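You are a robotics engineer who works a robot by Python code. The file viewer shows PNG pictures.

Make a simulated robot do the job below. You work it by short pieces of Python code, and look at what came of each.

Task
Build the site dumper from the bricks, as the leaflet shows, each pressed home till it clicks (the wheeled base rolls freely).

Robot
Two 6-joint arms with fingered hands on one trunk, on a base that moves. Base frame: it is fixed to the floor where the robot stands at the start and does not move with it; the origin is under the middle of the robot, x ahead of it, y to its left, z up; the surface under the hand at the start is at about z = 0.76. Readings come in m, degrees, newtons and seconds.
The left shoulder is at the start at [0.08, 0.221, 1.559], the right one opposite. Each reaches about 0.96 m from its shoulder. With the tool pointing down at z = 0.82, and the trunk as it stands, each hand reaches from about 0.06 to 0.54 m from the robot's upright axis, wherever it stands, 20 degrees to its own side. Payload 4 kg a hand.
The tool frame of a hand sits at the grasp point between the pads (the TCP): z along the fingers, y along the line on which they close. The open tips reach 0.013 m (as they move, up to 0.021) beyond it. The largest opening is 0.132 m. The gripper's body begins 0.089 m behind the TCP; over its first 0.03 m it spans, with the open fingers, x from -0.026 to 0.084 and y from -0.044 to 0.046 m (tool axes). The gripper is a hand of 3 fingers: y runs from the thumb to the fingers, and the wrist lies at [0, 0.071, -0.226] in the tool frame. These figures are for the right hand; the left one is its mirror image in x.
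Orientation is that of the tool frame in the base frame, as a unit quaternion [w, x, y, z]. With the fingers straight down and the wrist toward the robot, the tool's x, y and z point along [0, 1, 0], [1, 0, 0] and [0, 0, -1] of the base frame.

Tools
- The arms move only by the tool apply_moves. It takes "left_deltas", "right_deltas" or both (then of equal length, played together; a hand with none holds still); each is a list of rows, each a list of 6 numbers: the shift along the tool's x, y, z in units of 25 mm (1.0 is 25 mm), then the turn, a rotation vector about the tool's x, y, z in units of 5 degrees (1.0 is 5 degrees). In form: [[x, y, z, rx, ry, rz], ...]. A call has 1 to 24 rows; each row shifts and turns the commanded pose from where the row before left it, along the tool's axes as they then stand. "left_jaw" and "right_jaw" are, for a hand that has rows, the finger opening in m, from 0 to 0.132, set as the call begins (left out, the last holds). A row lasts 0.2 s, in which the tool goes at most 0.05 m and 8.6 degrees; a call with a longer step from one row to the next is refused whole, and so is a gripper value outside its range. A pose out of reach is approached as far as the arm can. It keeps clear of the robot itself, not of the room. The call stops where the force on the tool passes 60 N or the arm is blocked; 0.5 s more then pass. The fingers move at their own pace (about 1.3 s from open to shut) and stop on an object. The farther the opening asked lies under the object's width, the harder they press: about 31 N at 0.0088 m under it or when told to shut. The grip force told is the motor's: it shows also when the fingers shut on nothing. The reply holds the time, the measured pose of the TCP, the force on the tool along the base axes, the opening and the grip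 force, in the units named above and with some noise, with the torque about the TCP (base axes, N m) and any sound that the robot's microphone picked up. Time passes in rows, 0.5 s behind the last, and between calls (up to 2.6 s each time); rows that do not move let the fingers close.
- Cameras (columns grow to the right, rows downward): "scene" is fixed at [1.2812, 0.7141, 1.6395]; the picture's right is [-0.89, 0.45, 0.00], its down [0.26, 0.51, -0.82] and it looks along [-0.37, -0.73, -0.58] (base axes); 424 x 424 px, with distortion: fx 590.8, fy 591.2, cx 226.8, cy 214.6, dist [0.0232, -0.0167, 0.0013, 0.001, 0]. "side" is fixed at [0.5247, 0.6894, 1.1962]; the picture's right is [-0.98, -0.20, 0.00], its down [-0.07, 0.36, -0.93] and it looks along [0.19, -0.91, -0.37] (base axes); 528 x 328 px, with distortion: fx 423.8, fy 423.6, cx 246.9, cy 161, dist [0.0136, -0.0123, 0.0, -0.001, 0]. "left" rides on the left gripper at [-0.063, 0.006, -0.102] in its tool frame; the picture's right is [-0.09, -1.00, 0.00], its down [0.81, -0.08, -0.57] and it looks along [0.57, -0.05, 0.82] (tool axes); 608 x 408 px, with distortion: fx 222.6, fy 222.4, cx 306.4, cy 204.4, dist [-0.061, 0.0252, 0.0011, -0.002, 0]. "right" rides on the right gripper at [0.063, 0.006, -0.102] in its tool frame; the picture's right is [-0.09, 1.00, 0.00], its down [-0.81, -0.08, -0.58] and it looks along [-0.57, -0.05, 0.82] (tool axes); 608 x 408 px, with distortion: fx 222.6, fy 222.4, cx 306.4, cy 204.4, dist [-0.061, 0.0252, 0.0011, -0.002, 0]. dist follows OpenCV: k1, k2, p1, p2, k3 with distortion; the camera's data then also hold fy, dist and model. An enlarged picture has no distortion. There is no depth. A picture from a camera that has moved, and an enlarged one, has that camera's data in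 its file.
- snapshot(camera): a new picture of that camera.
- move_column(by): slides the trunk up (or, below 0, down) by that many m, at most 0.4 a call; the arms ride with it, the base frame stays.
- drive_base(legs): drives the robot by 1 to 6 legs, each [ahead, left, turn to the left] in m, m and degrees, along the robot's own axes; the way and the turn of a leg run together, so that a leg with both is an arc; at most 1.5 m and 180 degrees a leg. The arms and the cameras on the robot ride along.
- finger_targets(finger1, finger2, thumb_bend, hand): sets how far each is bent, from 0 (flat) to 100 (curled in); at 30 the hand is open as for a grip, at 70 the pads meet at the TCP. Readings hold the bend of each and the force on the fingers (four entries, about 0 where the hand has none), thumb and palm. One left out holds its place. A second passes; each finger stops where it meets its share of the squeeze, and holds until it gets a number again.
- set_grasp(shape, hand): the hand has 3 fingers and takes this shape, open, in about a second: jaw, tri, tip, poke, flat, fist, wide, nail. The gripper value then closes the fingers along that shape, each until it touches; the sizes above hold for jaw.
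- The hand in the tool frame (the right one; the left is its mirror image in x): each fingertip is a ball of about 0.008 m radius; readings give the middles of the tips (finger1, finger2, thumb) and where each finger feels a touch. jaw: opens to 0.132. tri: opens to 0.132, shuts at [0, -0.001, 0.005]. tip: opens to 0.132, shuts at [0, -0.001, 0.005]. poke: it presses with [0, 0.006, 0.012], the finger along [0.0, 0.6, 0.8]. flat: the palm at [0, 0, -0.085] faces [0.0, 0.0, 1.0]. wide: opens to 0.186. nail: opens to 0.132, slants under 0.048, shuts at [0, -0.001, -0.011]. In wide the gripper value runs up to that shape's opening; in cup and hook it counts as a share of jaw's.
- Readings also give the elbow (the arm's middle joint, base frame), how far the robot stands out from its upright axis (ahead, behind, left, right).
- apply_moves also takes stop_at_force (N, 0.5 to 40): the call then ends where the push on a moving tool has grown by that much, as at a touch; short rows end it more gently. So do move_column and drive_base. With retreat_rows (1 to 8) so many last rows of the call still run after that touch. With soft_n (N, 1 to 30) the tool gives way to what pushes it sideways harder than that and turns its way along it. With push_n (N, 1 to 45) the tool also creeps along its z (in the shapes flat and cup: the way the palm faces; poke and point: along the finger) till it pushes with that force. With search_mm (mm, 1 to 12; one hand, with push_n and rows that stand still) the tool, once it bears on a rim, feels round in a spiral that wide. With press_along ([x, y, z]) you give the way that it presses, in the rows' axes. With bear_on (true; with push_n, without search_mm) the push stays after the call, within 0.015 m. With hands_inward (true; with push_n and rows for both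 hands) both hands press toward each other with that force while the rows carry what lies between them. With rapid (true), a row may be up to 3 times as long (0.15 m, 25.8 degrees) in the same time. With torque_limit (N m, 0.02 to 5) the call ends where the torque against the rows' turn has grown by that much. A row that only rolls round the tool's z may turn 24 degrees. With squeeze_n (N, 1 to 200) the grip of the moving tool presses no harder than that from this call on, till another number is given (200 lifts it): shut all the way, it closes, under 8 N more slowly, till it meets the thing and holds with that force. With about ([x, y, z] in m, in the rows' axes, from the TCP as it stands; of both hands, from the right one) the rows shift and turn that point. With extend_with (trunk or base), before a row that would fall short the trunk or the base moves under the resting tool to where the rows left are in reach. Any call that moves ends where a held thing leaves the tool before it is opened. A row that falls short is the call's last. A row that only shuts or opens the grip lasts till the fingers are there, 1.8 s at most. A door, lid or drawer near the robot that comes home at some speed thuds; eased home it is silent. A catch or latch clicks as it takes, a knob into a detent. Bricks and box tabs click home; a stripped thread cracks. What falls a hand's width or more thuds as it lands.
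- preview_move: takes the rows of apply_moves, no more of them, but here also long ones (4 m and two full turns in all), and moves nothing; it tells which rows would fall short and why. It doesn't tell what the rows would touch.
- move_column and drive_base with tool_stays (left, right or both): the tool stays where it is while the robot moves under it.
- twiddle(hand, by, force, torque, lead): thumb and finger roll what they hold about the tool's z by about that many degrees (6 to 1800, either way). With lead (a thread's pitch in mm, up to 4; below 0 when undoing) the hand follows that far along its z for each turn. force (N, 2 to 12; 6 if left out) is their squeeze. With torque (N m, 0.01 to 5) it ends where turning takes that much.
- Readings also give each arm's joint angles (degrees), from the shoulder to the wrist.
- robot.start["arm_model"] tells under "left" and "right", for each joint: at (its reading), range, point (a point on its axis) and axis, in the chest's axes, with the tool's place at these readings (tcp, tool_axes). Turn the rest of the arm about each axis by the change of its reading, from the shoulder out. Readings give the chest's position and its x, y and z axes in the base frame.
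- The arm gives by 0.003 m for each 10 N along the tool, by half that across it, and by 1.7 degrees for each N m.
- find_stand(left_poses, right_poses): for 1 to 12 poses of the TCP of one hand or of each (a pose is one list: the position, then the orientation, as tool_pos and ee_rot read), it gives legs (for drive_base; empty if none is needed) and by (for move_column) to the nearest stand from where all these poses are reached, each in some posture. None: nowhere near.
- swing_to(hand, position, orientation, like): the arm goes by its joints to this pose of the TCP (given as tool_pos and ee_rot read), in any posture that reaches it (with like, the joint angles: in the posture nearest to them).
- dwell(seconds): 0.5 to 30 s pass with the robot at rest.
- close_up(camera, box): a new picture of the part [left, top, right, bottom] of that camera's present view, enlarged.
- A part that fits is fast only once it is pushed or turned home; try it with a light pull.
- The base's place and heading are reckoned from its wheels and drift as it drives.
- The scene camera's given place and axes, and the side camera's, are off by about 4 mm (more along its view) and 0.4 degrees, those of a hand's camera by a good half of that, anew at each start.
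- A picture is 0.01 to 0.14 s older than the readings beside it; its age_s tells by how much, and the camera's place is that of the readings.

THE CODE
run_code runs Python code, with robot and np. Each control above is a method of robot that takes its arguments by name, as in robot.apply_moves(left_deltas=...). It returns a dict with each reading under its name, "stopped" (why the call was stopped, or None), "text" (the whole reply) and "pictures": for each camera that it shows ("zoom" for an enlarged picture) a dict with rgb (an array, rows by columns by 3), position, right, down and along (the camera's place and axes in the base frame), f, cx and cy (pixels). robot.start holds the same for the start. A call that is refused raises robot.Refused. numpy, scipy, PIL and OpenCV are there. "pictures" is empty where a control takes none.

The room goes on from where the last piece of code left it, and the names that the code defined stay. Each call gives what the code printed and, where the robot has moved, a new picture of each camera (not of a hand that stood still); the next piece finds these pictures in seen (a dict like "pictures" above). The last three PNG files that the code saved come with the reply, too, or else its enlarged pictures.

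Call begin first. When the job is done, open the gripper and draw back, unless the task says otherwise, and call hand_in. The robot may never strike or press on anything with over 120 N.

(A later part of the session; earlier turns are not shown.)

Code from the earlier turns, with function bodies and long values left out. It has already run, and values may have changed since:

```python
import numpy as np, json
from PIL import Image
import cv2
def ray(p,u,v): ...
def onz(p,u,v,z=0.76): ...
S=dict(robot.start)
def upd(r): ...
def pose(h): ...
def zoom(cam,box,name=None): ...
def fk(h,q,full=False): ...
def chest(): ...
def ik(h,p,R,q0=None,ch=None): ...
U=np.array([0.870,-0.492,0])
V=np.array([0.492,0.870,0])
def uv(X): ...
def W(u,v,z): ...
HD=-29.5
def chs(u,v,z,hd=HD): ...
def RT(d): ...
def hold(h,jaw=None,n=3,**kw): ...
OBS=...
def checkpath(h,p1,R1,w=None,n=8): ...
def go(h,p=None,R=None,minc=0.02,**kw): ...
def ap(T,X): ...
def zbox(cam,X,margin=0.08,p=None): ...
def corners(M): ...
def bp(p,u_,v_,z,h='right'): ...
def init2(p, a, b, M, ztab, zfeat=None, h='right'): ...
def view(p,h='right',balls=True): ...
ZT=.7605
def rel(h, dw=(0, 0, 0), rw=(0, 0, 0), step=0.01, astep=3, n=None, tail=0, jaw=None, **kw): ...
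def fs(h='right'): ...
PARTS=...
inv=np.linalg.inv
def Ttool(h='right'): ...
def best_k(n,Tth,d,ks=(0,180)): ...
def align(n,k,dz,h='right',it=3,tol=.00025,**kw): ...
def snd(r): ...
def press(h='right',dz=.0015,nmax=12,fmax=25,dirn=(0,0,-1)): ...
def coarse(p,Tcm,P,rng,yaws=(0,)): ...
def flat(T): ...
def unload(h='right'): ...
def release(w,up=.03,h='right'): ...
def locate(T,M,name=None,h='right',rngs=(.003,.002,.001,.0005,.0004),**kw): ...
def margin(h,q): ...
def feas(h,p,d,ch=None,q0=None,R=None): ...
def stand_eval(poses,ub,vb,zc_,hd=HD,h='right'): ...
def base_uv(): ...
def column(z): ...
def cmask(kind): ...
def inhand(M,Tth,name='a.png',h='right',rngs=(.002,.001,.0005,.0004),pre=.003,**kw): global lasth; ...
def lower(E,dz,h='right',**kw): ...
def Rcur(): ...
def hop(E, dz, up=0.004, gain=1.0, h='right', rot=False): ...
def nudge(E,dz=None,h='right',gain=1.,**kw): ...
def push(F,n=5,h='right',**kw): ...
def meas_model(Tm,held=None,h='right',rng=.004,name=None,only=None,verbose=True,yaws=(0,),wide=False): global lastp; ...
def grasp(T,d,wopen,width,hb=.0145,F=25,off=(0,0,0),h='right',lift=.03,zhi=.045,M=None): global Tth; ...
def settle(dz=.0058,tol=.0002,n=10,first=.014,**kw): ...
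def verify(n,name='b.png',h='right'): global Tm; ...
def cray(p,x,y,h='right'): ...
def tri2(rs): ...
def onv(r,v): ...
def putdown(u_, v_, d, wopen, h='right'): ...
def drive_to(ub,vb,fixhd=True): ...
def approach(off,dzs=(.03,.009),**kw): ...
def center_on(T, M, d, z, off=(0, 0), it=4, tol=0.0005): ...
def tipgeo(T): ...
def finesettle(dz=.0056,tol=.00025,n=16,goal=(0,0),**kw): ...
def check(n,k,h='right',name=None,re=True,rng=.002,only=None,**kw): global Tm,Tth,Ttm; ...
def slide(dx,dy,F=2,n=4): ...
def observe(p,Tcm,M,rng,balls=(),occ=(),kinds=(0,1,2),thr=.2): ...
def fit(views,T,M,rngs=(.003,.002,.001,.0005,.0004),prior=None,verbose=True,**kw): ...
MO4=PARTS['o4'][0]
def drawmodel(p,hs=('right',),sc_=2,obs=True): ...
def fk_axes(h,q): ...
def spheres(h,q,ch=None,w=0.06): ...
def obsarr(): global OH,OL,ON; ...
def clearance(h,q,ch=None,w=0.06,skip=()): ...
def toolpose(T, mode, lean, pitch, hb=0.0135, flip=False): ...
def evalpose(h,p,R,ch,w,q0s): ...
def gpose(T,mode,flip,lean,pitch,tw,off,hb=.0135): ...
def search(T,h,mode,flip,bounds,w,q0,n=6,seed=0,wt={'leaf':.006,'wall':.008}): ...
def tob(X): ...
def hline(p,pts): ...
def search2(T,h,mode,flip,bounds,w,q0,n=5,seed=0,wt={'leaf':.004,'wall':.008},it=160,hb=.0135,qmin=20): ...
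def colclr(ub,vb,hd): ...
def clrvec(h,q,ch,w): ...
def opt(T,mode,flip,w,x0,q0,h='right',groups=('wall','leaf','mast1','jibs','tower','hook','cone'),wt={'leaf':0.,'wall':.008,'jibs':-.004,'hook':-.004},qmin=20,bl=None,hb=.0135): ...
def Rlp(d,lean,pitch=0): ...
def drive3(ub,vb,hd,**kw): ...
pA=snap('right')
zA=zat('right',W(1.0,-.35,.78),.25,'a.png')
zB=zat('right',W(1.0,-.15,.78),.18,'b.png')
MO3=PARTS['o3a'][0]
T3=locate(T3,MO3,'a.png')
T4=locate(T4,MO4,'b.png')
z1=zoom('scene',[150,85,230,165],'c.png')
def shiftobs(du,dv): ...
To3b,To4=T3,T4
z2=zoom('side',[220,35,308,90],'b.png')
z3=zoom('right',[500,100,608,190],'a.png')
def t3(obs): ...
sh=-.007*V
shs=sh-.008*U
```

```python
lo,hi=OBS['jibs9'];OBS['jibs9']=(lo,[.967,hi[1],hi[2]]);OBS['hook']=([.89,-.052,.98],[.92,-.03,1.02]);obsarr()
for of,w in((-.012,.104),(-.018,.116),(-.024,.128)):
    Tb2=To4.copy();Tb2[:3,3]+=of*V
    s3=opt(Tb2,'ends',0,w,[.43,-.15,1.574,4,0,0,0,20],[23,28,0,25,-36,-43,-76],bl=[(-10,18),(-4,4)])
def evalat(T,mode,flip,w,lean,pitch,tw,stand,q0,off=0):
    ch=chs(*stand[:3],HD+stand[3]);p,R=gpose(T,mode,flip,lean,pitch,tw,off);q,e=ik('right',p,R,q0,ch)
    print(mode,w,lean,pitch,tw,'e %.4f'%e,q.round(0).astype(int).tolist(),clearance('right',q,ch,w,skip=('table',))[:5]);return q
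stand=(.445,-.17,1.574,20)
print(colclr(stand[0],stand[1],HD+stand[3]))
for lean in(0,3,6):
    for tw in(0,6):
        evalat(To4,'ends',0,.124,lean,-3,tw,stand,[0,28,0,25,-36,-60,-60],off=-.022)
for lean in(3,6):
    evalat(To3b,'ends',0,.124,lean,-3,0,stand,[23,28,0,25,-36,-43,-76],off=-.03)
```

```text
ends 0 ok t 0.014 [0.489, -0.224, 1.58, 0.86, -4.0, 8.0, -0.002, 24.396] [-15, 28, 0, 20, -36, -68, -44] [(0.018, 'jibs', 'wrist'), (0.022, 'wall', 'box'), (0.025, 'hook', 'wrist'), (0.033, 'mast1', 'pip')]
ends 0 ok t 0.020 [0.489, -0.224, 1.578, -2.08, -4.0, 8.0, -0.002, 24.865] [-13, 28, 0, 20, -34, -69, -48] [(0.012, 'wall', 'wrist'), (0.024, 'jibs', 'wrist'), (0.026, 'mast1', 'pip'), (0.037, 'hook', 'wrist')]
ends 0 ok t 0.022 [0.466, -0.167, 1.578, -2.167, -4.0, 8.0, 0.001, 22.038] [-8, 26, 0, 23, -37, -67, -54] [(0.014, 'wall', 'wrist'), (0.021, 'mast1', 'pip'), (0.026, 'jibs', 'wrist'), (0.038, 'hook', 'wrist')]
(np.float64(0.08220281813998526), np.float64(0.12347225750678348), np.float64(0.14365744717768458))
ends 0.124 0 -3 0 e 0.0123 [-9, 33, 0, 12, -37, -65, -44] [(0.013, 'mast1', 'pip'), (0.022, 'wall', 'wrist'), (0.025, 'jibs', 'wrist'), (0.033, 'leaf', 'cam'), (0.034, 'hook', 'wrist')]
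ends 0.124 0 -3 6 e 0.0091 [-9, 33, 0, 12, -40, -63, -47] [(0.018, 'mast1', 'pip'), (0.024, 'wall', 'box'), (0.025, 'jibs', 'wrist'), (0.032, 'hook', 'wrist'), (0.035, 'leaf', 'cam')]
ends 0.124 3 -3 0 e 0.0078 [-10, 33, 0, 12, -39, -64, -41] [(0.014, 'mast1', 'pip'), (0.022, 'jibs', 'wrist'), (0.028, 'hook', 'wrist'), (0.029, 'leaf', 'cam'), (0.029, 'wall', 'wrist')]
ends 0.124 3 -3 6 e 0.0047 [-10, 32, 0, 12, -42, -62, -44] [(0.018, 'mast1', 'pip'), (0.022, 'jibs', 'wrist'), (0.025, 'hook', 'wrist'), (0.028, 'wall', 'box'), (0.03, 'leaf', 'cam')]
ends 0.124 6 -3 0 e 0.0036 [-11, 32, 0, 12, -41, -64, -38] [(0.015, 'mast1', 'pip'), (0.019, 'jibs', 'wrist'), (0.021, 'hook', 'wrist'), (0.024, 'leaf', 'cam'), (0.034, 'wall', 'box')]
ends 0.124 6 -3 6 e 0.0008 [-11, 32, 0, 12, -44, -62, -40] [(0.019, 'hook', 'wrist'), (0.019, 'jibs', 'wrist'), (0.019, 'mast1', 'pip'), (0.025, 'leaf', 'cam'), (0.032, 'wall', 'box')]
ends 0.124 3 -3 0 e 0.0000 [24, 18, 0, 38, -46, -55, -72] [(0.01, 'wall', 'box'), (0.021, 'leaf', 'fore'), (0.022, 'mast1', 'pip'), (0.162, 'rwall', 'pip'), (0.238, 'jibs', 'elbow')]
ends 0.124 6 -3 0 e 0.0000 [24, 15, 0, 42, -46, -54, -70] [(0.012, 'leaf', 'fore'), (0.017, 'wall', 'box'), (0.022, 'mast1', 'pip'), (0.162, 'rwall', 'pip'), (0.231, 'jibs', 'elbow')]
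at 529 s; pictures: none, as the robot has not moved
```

```python
def spheres(h,q,ch=None,w=0.06):
    c,C=ch if ch is not None else chest()
    p,R,pts,ax=fk_axes(h,q);p=C@p+c;R=C@R;pts=pts@C.T+c;ax=ax@C.T
    sg=1 if h=='right' else -1; out=[]
    for t in np.linspace(0,1,9): out.append((pts[1]+(pts[3]-pts[1])*t,.052,'upper'))
    for s in(-1,1): out+=[(pts[3]+s*.025*ax[3],.06,'elbow'),(pts[5]+s*.022*ax[5],.05,'wrist')]
    for t in(.5,.75,1): out.append((pts[3]+(pts[4]-pts[3])*t,.05,'cuff'))
    for t in np.linspace(0,.9,13): out.append((pts[4]+(pts[5]-pts[4])*t,.044 if t<.2 or t>.6 else .035,'fore'))
    T=lambda x,y,z:p+R@np.array([sg*x,y,z])
    out+=[(T(0,.04,-.188),.042,'flange'),(T(0,.01,-.15),.044,'palm'),(T(0,.016,-.11),.033,'palm'),(T(0,-.016,-.11),.033,'palm'),(T(-.028,0,-.128),.024,'box'),(T(.069,.006,-.11),.022,'cam'),(T(.045,.006,-.125),.016,'cam')]
    ws=w if isinstance(w,tuple) else (w,w)
    if WOV is not None and h=='right': ws=WOV
    for x,s in((.012,1),(-.012,1),(0,-1)):
        w=ws[0] if s>0 else ws[1]
        out+=[(T(x,s*(w/2+.008),.005),.008,'tip'),(T(x,s*(w*.43+(.027 if s>0 else .02)),-.006 if s>0 else -.016),.011,'dip'),(T(x,s*(w*.28+(.047 if s>0 else .04)),-.04),.013,'pip'),(T(x,s*(w*.14+.039),-.07),.014,'prox')]
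    return out
WOV=None
def ft(f,t):
    global WOV
    r=upd(robot.finger_targets(finger1=f,finger2=f,thumb_bend=t,hand='right'));tp=np.array(S['right_fingertips'])
    WOV=(2*(tp[:2,1].max()-.008),2*(-tp[2,1]-.008))
    print('bend',S['right_bend'],'tips',(tp*1e3).round(1).tolist(),'ff',S['right_finger forces'],snd(r));return r
go('right',W(.91,-.27,1.10),Rlp(96,12),minc=.04)
for f_,t_ in((46,72),(37,64)): ft(f_,t_)
drive3(.428,-.155,HD+19)
print(colclr(*base_uv()[0],base_uv()[1]))
```

```text
right t 529.9 p [ 0.6597 -0.6805  1.0975] z [ 0.184 -0.103 -0.978] yaw_y 66.55 F [-0.4, -0.4, 0.2] w 0.1215 gf 0.1 stop None
bend [46.0, 46.0, 72.0] tips [[11.3, 47.9, 4.8], [-12.0, 47.8, 5.9], [0.3, -6.6, 2.0]] ff [0.0, 0.1, 0.0, 0.0, 0.0, 0.0] []
bend [37.0, 37.0, 63.0] tips [[12.2, 63.3, 5.8], [-11.3, 63.1, 4.4], [-0.6, -19.9, 3.8]] ff [0.0, 0.0, 0.0, 0.1, 0.0, 0.1] []
turned None
drove None (array([ 0.4266, -0.1559]), -10.3) [] hand [ 0.9711 -0.2572  1.1014]
(np.float64(0.10204902030540158), np.float64(0.14356003184474997), np.float64(0.15941079660478719))
at 534 s; pictures: scene, right, left, side
```

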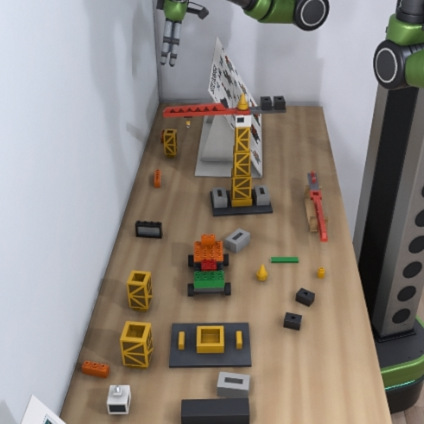

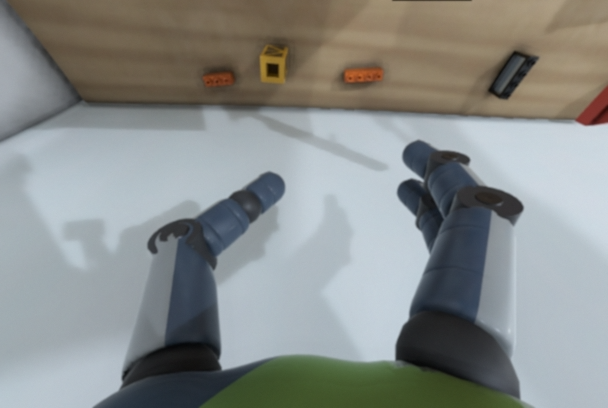

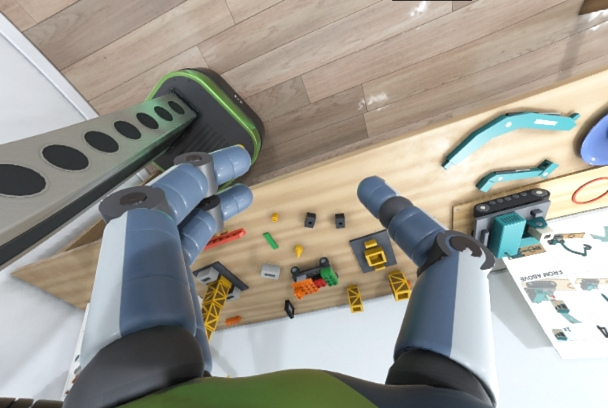

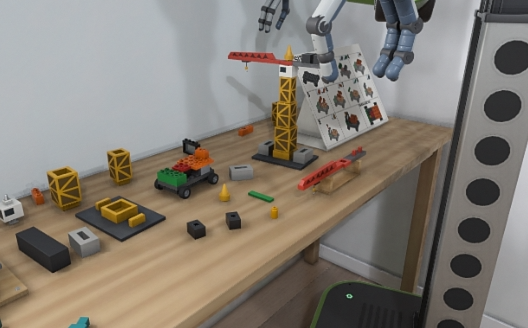

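```python
def reloc(T,M,name=None):
    p=zbox('right',ap(T,corners(M)),.6);vw=view(p)
    Tc=coarse(p,vw[1]@T,M['studs'],.006);T0=inv(vw[1])@Tc
    return locate(T0,M,name,rngs=(.002,.001,.0005,.0004))
T3=reloc(To3b,MO3,'a.png');d=uv(T3[:3,3])-uv(To3b[:3,3]);print('shift',d)
if np.abs(d[:2]).max()<.008:
    shiftobs(d[0],d[1]);To4[:3,3]+=W(d[0],d[1],0);To3b=T3
    pg,Rg=gpose(To3b,'ends',0,4,0,0,-.0217)
    print('goal',uv(pg),ik('right',pg,Rg)[0].round(0))
    g=uv(pg)
    go('right',W(g[0]-.025,g[1],1.03),Rlp(96,7),minc=.03)
    go('right',W(g[0]-.012,g[1],.92),Rg,minc=.02,step=.015,stop_at_force=4)
    print(clearance('right',np.array(S['right_joint angles']))[:4],S['right_joint angles'],S['chest position'])
    cv2.imwrite('b.png',drawmodel(zoom('scene',[120,0,300,180]),obs=False)[...,::-1])
```

```text
fit: edges [203] studs [3] inl 0.97 grow -0.02
located [ 1.0189 -0.4079  0.7599] 95.86 [-0.002  0.003  1.   ]
shift [-0.0009 -0.0019  0.0002]
goal [ 1.0208 -0.4295  0.7785] [ 22.  26.   0.  23. -53. -52. -62.]
right t 536.5 p [ 0.6543 -0.8641  1.0254] z [ 0.109 -0.057 -0.992] yaw_y 66.6 F [-0.9, 0.0, -0.5] w 0.0679 gf 0.0 stop None
right t 541.2 p [ 0.6671 -0.871   0.9229] z [ 0.056 -0.036 -0.998] yaw_y 65.97 F [0.5, 0.6, -0.1] w 0.0679 gf 0.1 stop None
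[(0.029, 'wall', 'box'), (0.039, 'leaf', 'cam'), (0.077, 'mast1', 'tip'), (0.2, 'rwall', 'pip')] [21.7, 5.3, 0.0, 81.7, -40.4, -79.4, -92.0] [0.2969, -0.346, 1.5737]
at 541 s; pictures: scene, right, side, a.png, b.png
```

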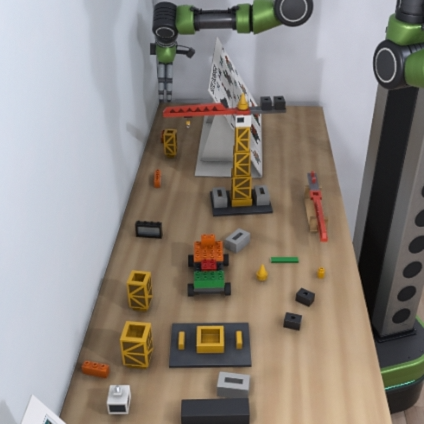

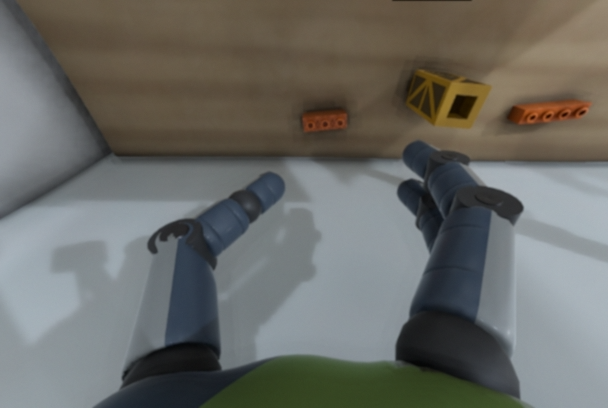

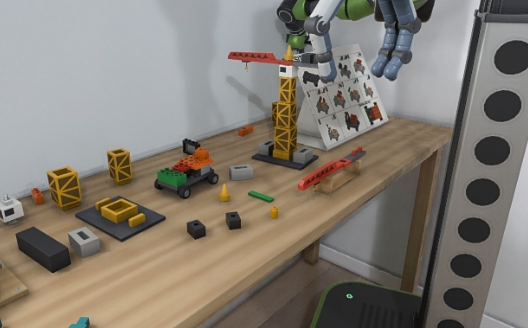

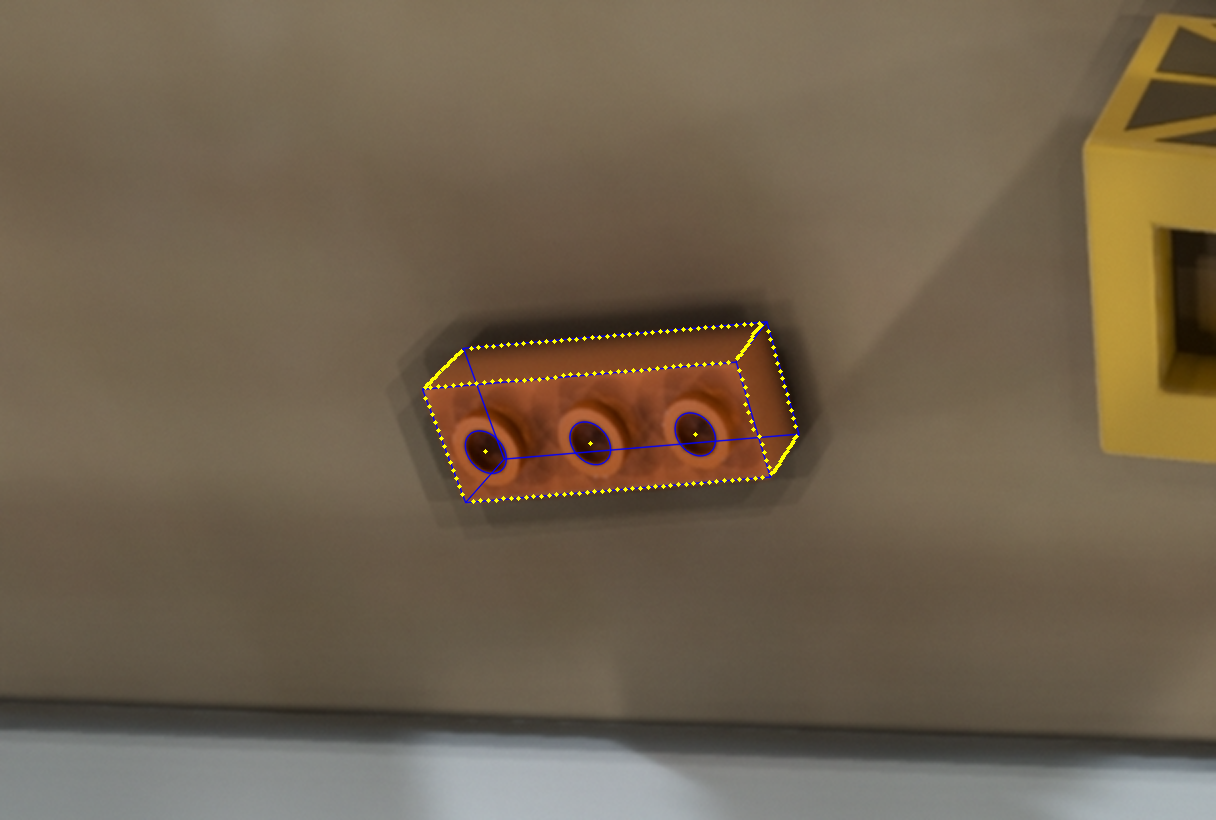

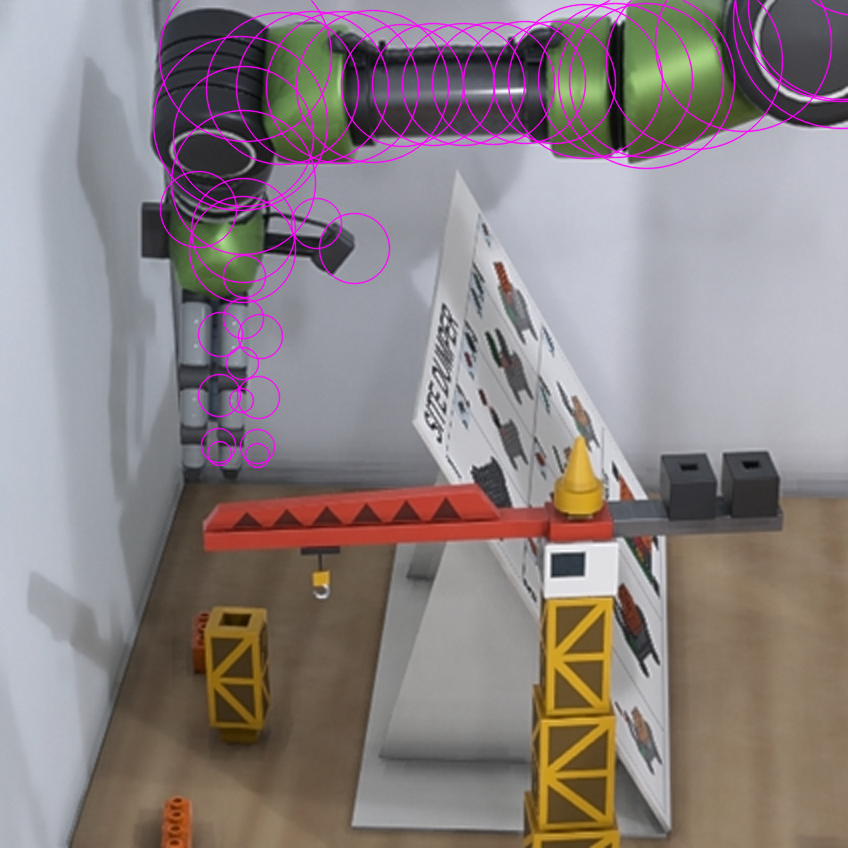

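```python
go('right',pg+W(-.004,0,.05),Rg,minc=.012,step=.01,stop_at_force=3);hold('right',None,2)
To3b=reloc(To3b,MO3,'a.png')
pg,Rg=gpose(To3b,'ends',0,4,0,0,-.0217);print('goal',uv(pg))
tipgeo(inv(Ttool())@To3b)
print(clearance('right',np.array(S['right_joint angles']))[:4],S['right_joint angles'],checkpath('right',pg,Rg))
z=zoom('scene',[130,10,280,160]);Image.fromarray(z['rgb']).resize((848,848),Image.LANCZOS).save('b.png')
```

```text
right t 545.5 p [ 0.676  -0.8747  0.8279] z [ 0.063 -0.029 -0.998] yaw_y 66.54 F [0.5, 0.6, 0.5] w 0.0679 gf 0.1 stop None
 fit: edges [175] studs [3] inl 0.98 grow -0.05
located [ 1.0193 -0.4067  0.76  ] 95.83 [-0.003  0.001  1.   ]
goal [ 1.0211 -0.4282  0.7785]
 tips in part frame [[41.8, 14.9, 61.1], [41.7, -8.4, 64.1], [-41.4, 2.0, 64.2]]
[(0.019, 'mast1', 'dip'), (0.019, 'wall', 'box'), (0.031, 'leaf', 'fore'), (0.124, 'table', 'prox')] [21.7, 12.4, 0.0, 55.6, -44.1, -64.6, -78.9] ((0.013, 'wall', 'box'), 5.105015417812213e-08, array([ 21.6064,  23.5197,   0.    ,  27.6223, -51.6708, -53.6822, -64.2494]))
at 546 s; pictures: scene, right, side, a.png, b.png
```

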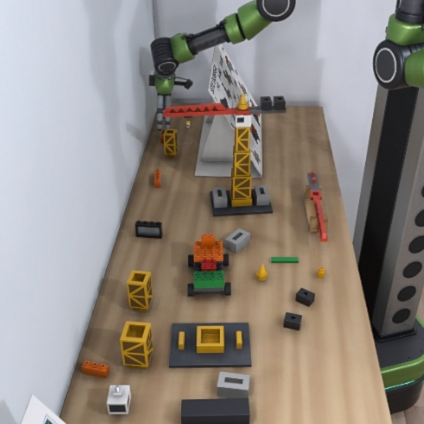

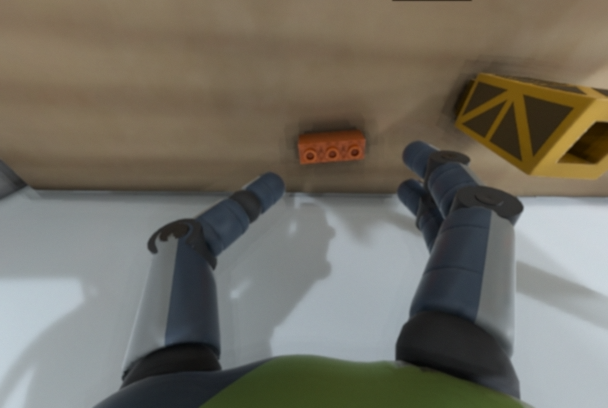

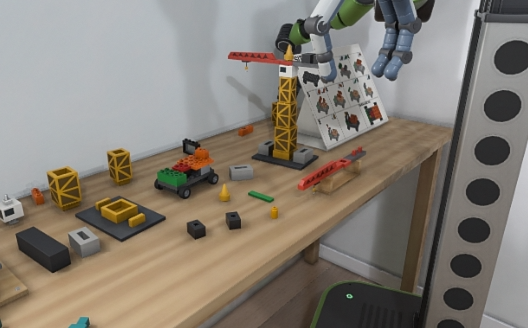

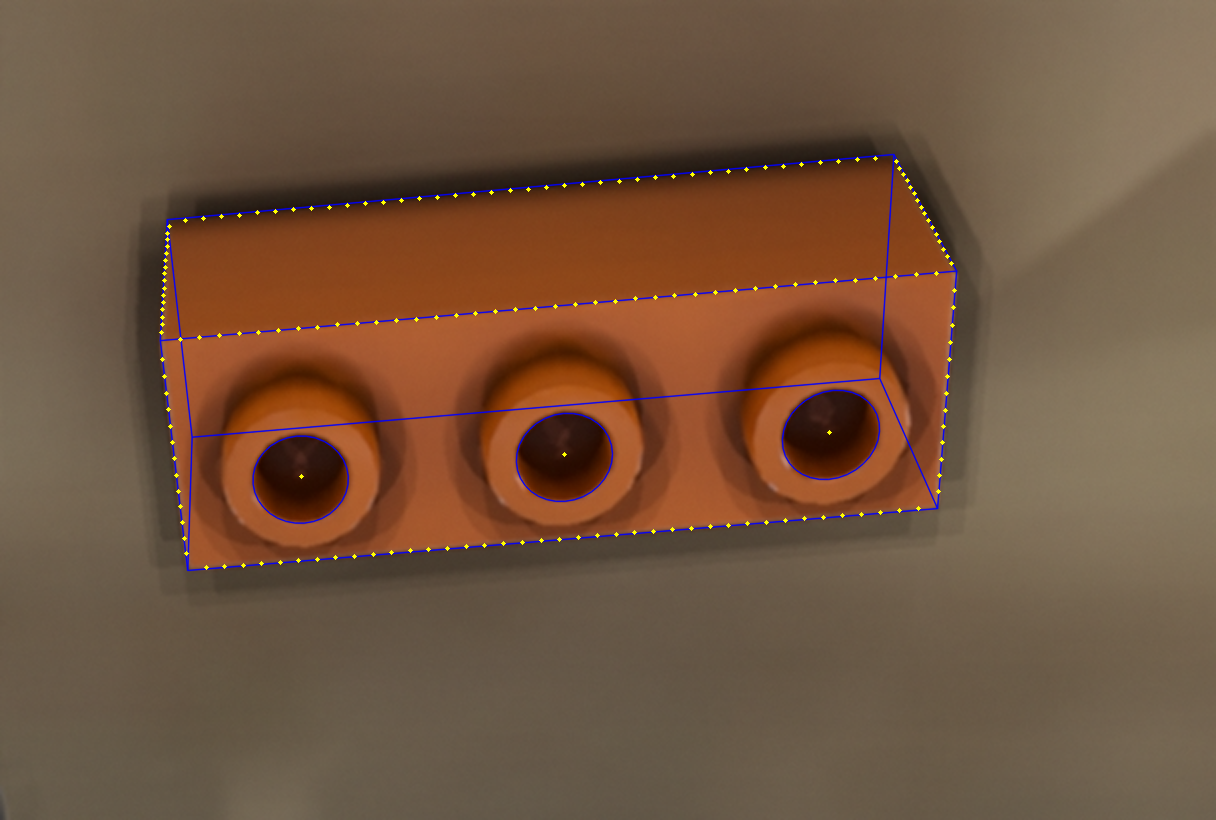

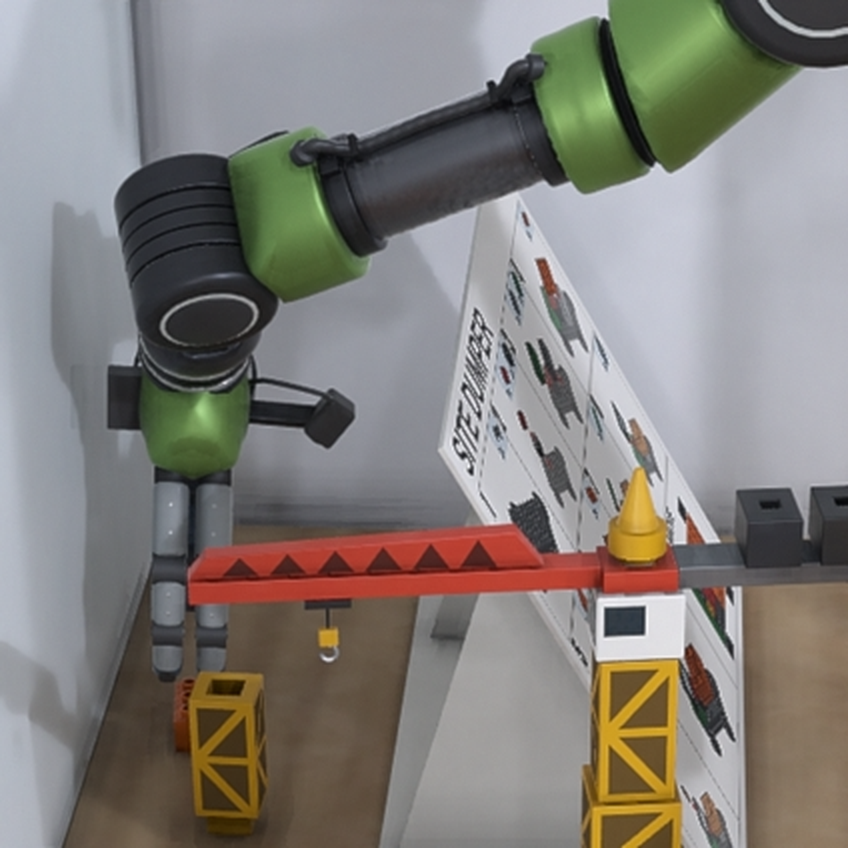

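```python
go('right',pg+[0,0,.001],Rg,minc=.010,step=.006,stop_at_force=2.5);hold('right',None,2)
To3b=locate(To3b,MO3,'a.png',rngs=(.002,.001,.0005))
tipgeo(inv(Ttool())@To3b)
print(clearance('right',np.array(S['right_joint angles']))[:4],S['right_joint angles'],S['chest position'],S['right_mean force'])
z=zoom('scene',[130,10,280,160]);Image.fromarray(z['rgb']).resize((848,848),Image.LANCZOS).save('b.png')
```

```text
right t 548.5 p [ 0.6774 -0.8766  0.7805] z [ 0.057 -0.04  -0.998] yaw_y 66.54 F [-0.3, -0.5, 0.3] w 0.0679 gf 0.0 stop None
 fit: edges [163] studs [3] inl 0.97 grow -0.07
located [ 1.0207 -0.4064  0.7593] 95.79 [-0.003  0.     1.   ]
 tips in part frame [[40.3, 14.6, 13.8], [40.2, -8.8, 16.7], [-42.8, 1.5, 17.9]]
[(0.014, 'mast1', 'pip'), (0.018, 'wall', 'box'), (0.02, 'leaf', 'fore'), (0.076, 'table', 'prox')] [21.5, 20.8, 0.0, 32.9, -50.7, -55.3, -66.5] [0.2971, -0.346, 1.5745] [-0.59, -0.2, 0.12]
at 549 s; pictures: scene, right, side, a.png, b.png
```

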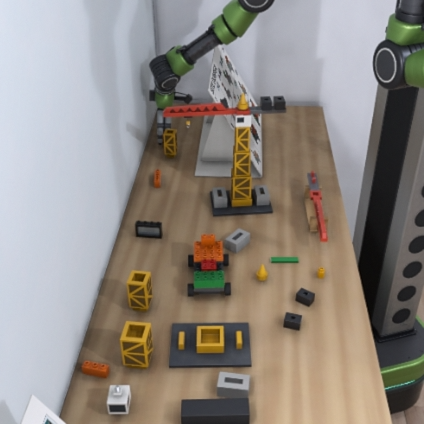

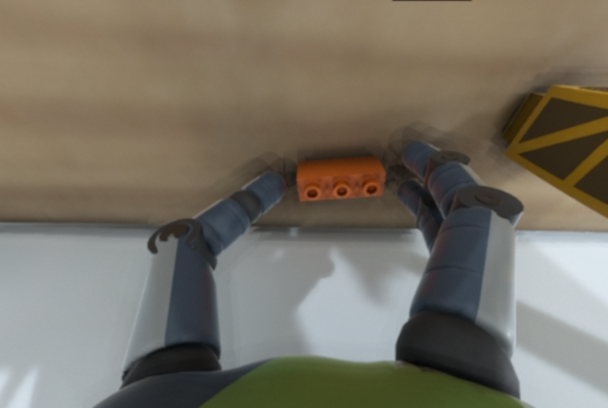

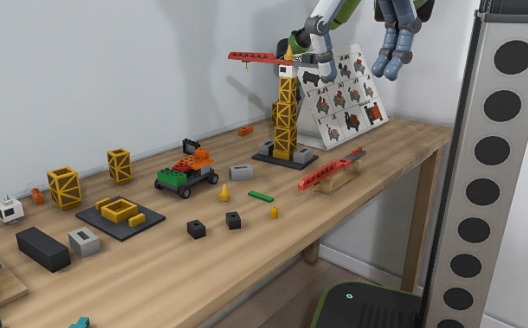

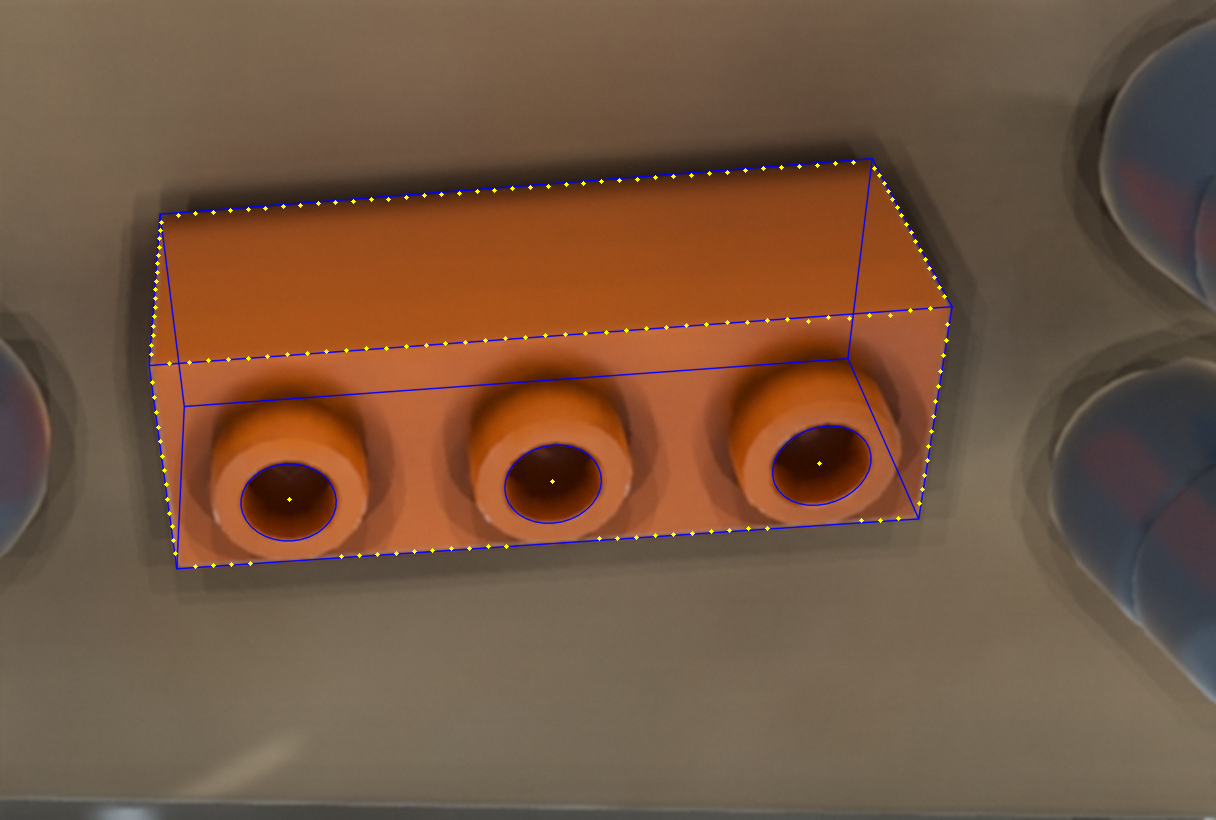

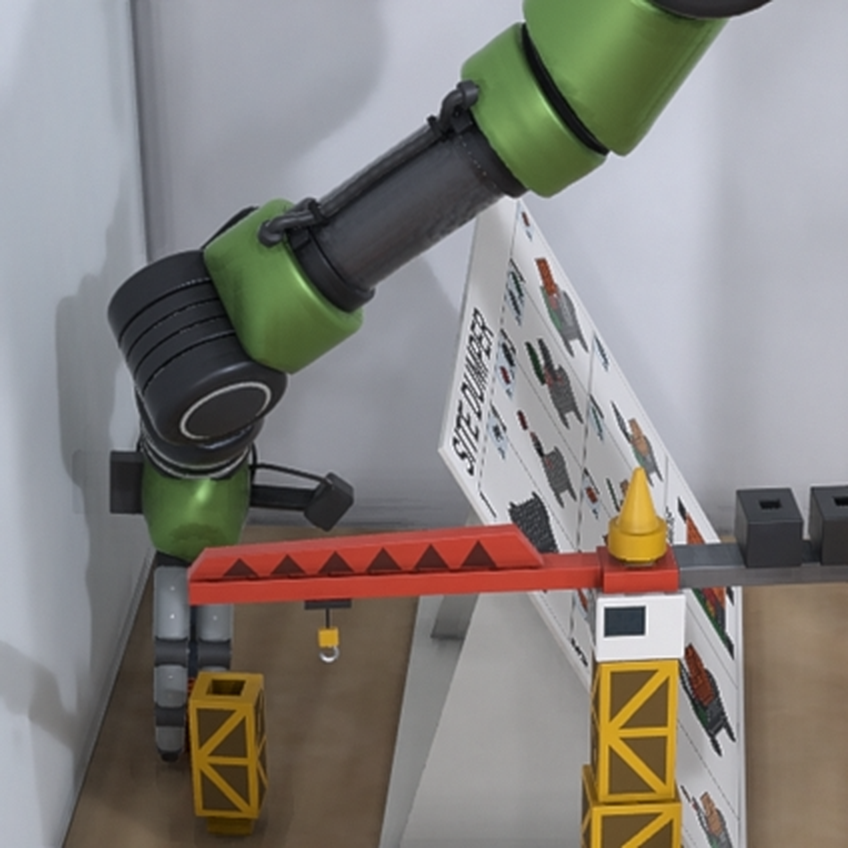

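```python
def tipcenter(T,M,goal_z=.013,it=4,tol=.0007,zt=.0012,ax=0):
    for i in range(it):
        T=locate(T,M,None,rngs=(.002,.001,.0005),verbose=False)
        tp=np.array(S['right_fingertips']);tp[:,0]=[.012,-.012,0];tp[:,2]=[.005,.005,.0035]
        t=ap(inv(T)@Ttool(),tp);c=(t[:2].mean(0)+t[2])/2;e=np.array([0,0,goal_z])-c
        print('  tips',(t*1e3).round(1).tolist(),'err',(e*1e3).round(1))
        if abs(e[1-ax])<tol and abs(e[ax])<.0015 and abs(e[2])<zt: break
        r=rel('right',T[:3,:3]@e,step=.003,tail=2,stop_at_force=2.5)
        if r['stopped']: break
    return T
To3b=tipcenter(To3b,MO3)
hold('right',None,1,squeeze_n=12)
Tth=inv(Ttool())@To3b
ft(41,67);ft(47,73)
Tth=inhand(MO3,Tth,'a.png');tipgeo(Tth);fs()
```

```text
located [ 1.0208 -0.4064  0.7592] 95.77 [-0.002  0.     1.   ]
  tips [[40.3, 14.5, 14.7], [40.2, -9.5, 16.3], [-42.8, 2.2, 18.2]] err [ 1.3 -2.4 -3.8]
located [ 1.0206 -0.4061  0.7603] 95.71 [-0.002 -0.     1.   ]
  tips [[41.9, 11.8, 9.2], [41.9, -12.2, 10.8], [-41.2, -0.6, 12.8]] err [-0.4  0.4  1.6]
located [ 1.0191 -0.4064  0.7596] 95.66 [-0.002  0.     1.   ]
  tips [[43.0, 9.6, 10.8], [43.0, -14.4, 12.4], [-40.1, -2.7, 14.4]] err [-1.5  2.5  0. ]
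located [ 1.02   -0.4067  0.7599] 95.78 [-0.003  0.     1.   ]
  tips [[42.1, 14.6, 12.0], [42.1, -9.3, 13.6], [-41.0, 2.4, 15.5]] err [-0.6 -2.5 -1.1]
bend [41.0, 41.0, 66.0] tips [[12.3, 55.6, 4.7], [-12.0, 55.9, 5.5], [-0.2, -15.0, 3.1]] ff [0.1, 0.0, 0.0, 0.1, 0.0, 0.0] []
bend [45.0, 47.0, 73.0] tips [[11.9, 48.9, 5.2], [-11.8, 45.0, 5.0], [0.3, -5.0, 2.8]] ff [15.1, 15.0, 0.0, 0.0, 0.8, 0.1] []
 fit: edges [126] studs [3] inl 0.98 grow 0.02
in hand mm [-0.08 26.97 15.44] z axis [ 0.015  0.034 -0.999] x axis [0.012 0.999 0.034]
 tips in part frame [[21.7, 11.6, 11.2], [17.5, -12.1, 10.9], [-32.4, 0.6, 11.6]]
  F [0.8, -0.1, 3.1] M [0.15, -0.04, 0.02] w 0.0407 gf 15.4 ff [15.1, 15.0, 0.0, 0.0, 0.8, 0.1] tips [[0.0119, 0.0489, 0.0052], [-0.0118, 0.045, 0.005], [0.0003, -0.005, 0.0028]] uv [ 1.0235 -0.4297  0.7771]
at 555 s; pictures: scene, right, side, a.png
```

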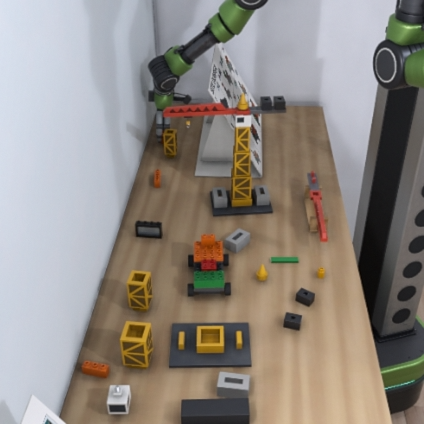

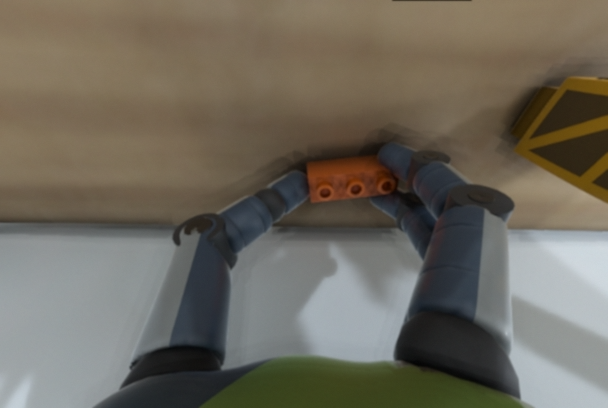

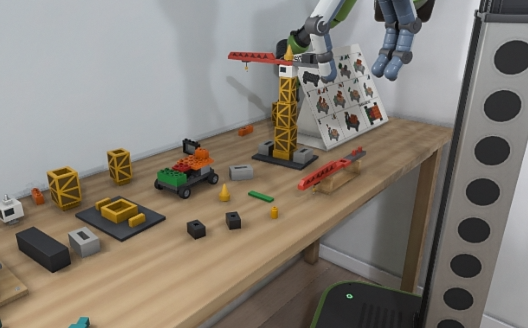

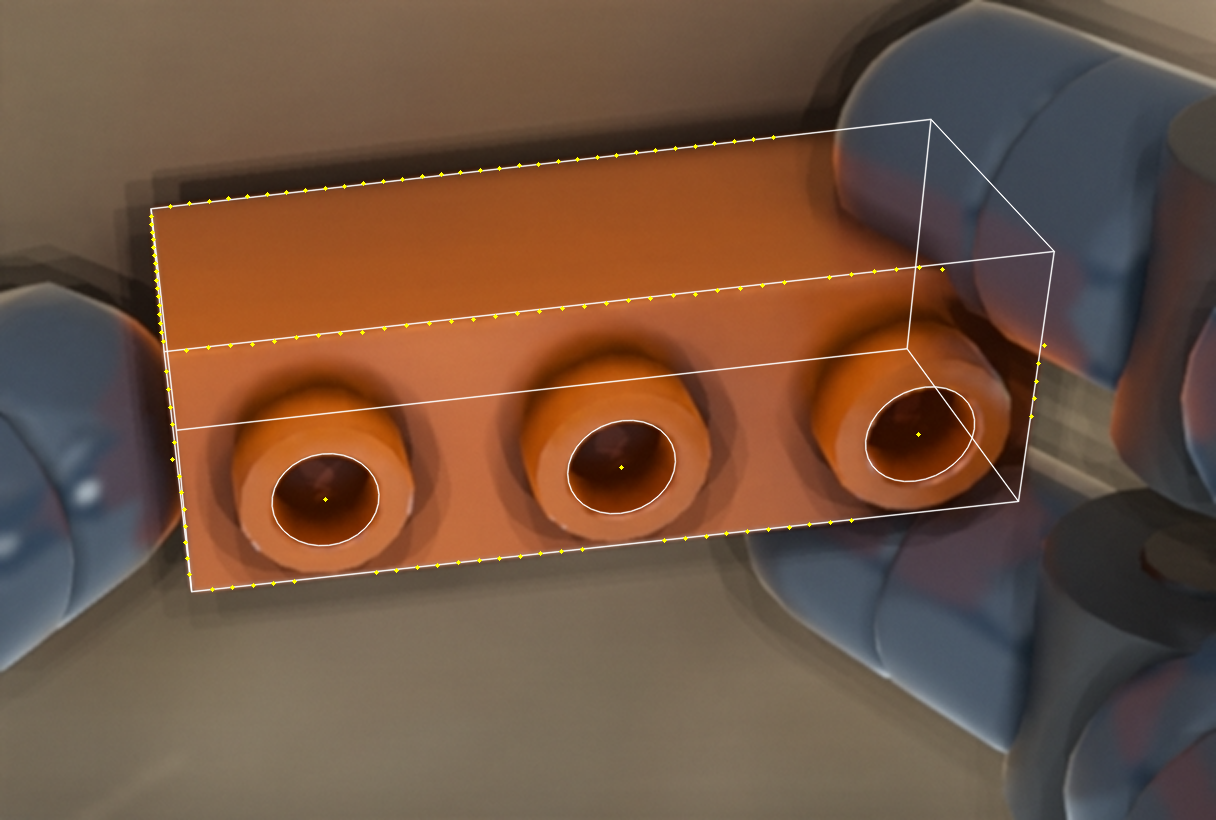

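```python
p0,R0=pose('right')
go('right',p0+W(-.004,0,.03),Rg,minc=.008,step=.006);Tth=inhand(MO3,Tth,None);fs()
go('right',W(g[0]-.012,g[1],.92),Rg,minc=.012,step=.015,stop_at_force=5)
Tth=inhand(MO3,Tth,'a.png');fs()
go('right',W(g[0]-.025,g[1],1.03),Rlp(96,7),minc=.02)
go('right',W(.96,-.35,1.13),Rlp(96,18),minc=.025);fs();print(S['right_joint angles'])
```

```text
right t 556.7 p [ 0.6756 -0.8778  0.8057] z [ 0.063 -0.032 -0.998] yaw_y 66.09 F [-0.4, 0.6, -0.5] w 0.0409 gf 15.1 stop None
 fit: edges [127] studs [3] inl 0.96 grow -0.06
in hand mm [ 0.62 25.73 16.16] z axis [-0.011  0.029 -1.   ] x axis [0.001 1.    0.029]
  F [-0.4, 0.6, -0.5] M [0.02, 0.0, -0.01] w 0.0409 gf 15.1 ff [15.0, 15.0, 0.0, 0.1, 0.6, 0.0] tips [[0.0121, 0.0488, 0.006], [-0.0122, 0.0439, 0.0059], [0.0005, -0.0059, 0.003]] uv [ 1.0196 -0.4313  0.8057]
right t 561.9 p [ 0.6643 -0.8684  0.9174] z [ 0.057 -0.038 -0.998] yaw_y 66.52 F [0.4, 0.0, -0.2] w 0.0409 gf 15.3 stop None
 fit: edges [128] studs [3] inl 0.96 grow -0.11
in hand mm [ 0.78 25.74 15.98] z axis [-0.008  0.029 -1.   ] x axis [-0.002  1.     0.029]
  F [0.4, 0.0, -0.2] M [0.02, 0.01, 0.0] w 0.0409 gf 15.3 ff [14.8, 14.8, 0.1, 0.0, 0.4, 0.1] tips [[0.0121, 0.0488, 0.006], [-0.0122, 0.0439, 0.0059], [0.0005, -0.0059, 0.003]] uv [ 1.0052 -0.4287  0.9174]
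right t 563.2 p [ 0.6565 -0.8642  1.0299] z [ 0.108 -0.059 -0.992] yaw_y 66.37 F [0.0, -0.2, 0.7] w 0.0412 gf 14.9 stop None
right t 564.7 p [ 0.6646 -0.7757  1.1343] z [ 0.268 -0.155 -0.951] yaw_y 66.2 F [0.7, 0.4, -0.1] w 0.0412 gf 14.9 stop None
  F [0.7, 0.4, -0.1] M [-0.01, 0.01, 0.0] w 0.0412 gf 14.9 ff [14.5, 14.6, 0.0, 0.1, 0.5, 0.0] tips [[0.0121, 0.0488, 0.006], [-0.0122, 0.0439, 0.0059], [0.0005, -0.0059, 0.003]] uv [ 0.9598 -0.3479  1.1343]
[7.9, -5.2, 0.0, 127.1, -44.8, -103.0, -96.4]
at 565 s; pictures: scene, right, side, a.png
```

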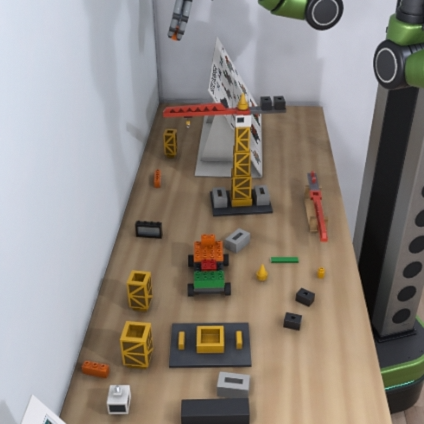

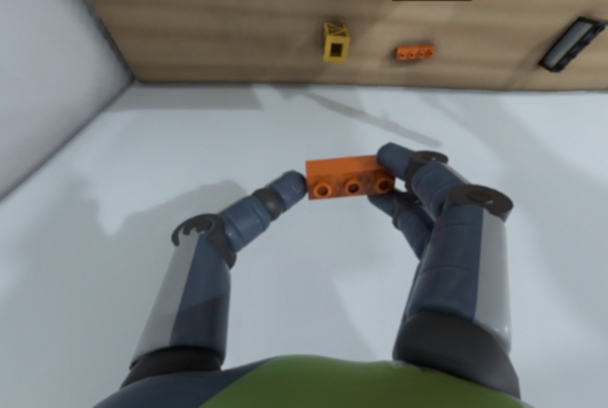

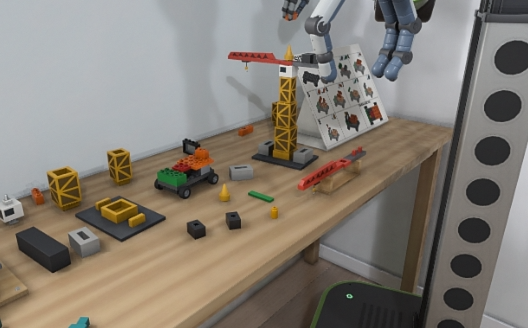

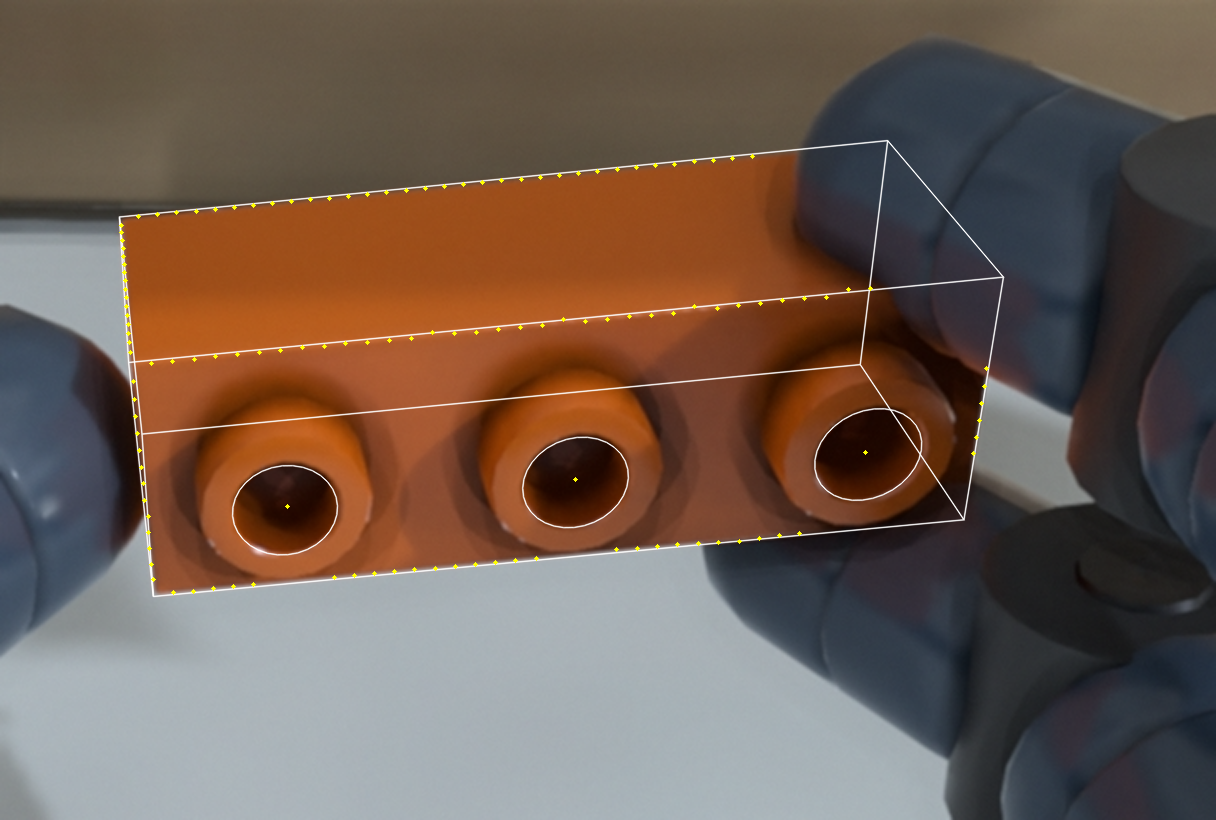

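```python
go('right',W(.95,-.33,1.18),Rlp(96,22),minc=.04)
q1=np.array(S['right_joint angles']);(u0,v0),h0=base_uv()
for t in np.linspace(0,1,6):
    ch=chs(u0+(.27-u0)*t,v0+(.27-v0)*t,1.574,h0);c,C=ch;pp,RR=fk('right',q1)
    print(round(t,2),uv(C@pp+c),clearance('right',q1,ch,.06)[:2],clearance('left',np.array(S['left_joint angles']),ch,.06)[:1])
qq,e=ik('right',W(.70,.06,.777),RT(95),None,ch);print(qq.round(0),e,clearance('right',qq,ch)[:4])
drive3(.27,.27,h0)
```

```text
right t 565.6 p [ 0.6618 -0.7557  1.1791] z [ 0.323 -0.184 -0.928] yaw_y 66.05 F [0.0, -0.6, 0.1] w 0.0412 gf 15.1 stop None
0.0 [ 0.9444 -0.3282  1.1798] [(0.117, 'wall', 'tip'), (0.144, 'leaf', 'tip')] [(0.217, 'jibs', 'elbow')]
0.2 [ 0.9131 -0.2432  1.1798] [(0.134, 'leaf', 'tip'), (0.148, 'wall', 'tip')] [(0.285, 'jibs', 'elbow')]
0.4 [ 0.8818 -0.1581  1.1798] [(0.118, 'cone', 'dip'), (0.121, 'jibs', 'tip')] [(0.348, 'jib2', 'elbow')]
0.6 [ 0.8505 -0.073   1.1798] [(0.099, 'cone', 'tip'), (0.111, 'jibs', 'tip')] [(0.385, 'jib2', 'elbow')]
0.8 [0.8192 0.0121 1.1798] [(0.111, 'cone', 'tip'), (0.125, 'jibs', 'tip')] [(0.412, 'table', 'elbow')]
1.0 [0.7879 0.0972 1.1798] [(0.164, 'cone', 'dip'), (0.175, 'jibs', 'tip')] [(0.425, 'table', 'elbow')]
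[ 11.  -6.   0.  68. -43. -71. -69.] 2.4038490897871913e-11 [(0.014, 'cranefoot', 'pip'), (0.041, 'jib2', 'cam'), (0.058, 'tower', 'prox'), (0.073, 'table', 'prox')]
drove None (array([0.2717, 0.2744]), -10.7) [] hand [0.793  0.0962 1.1791]
at 569 s; pictures: scene, right, left, side
```

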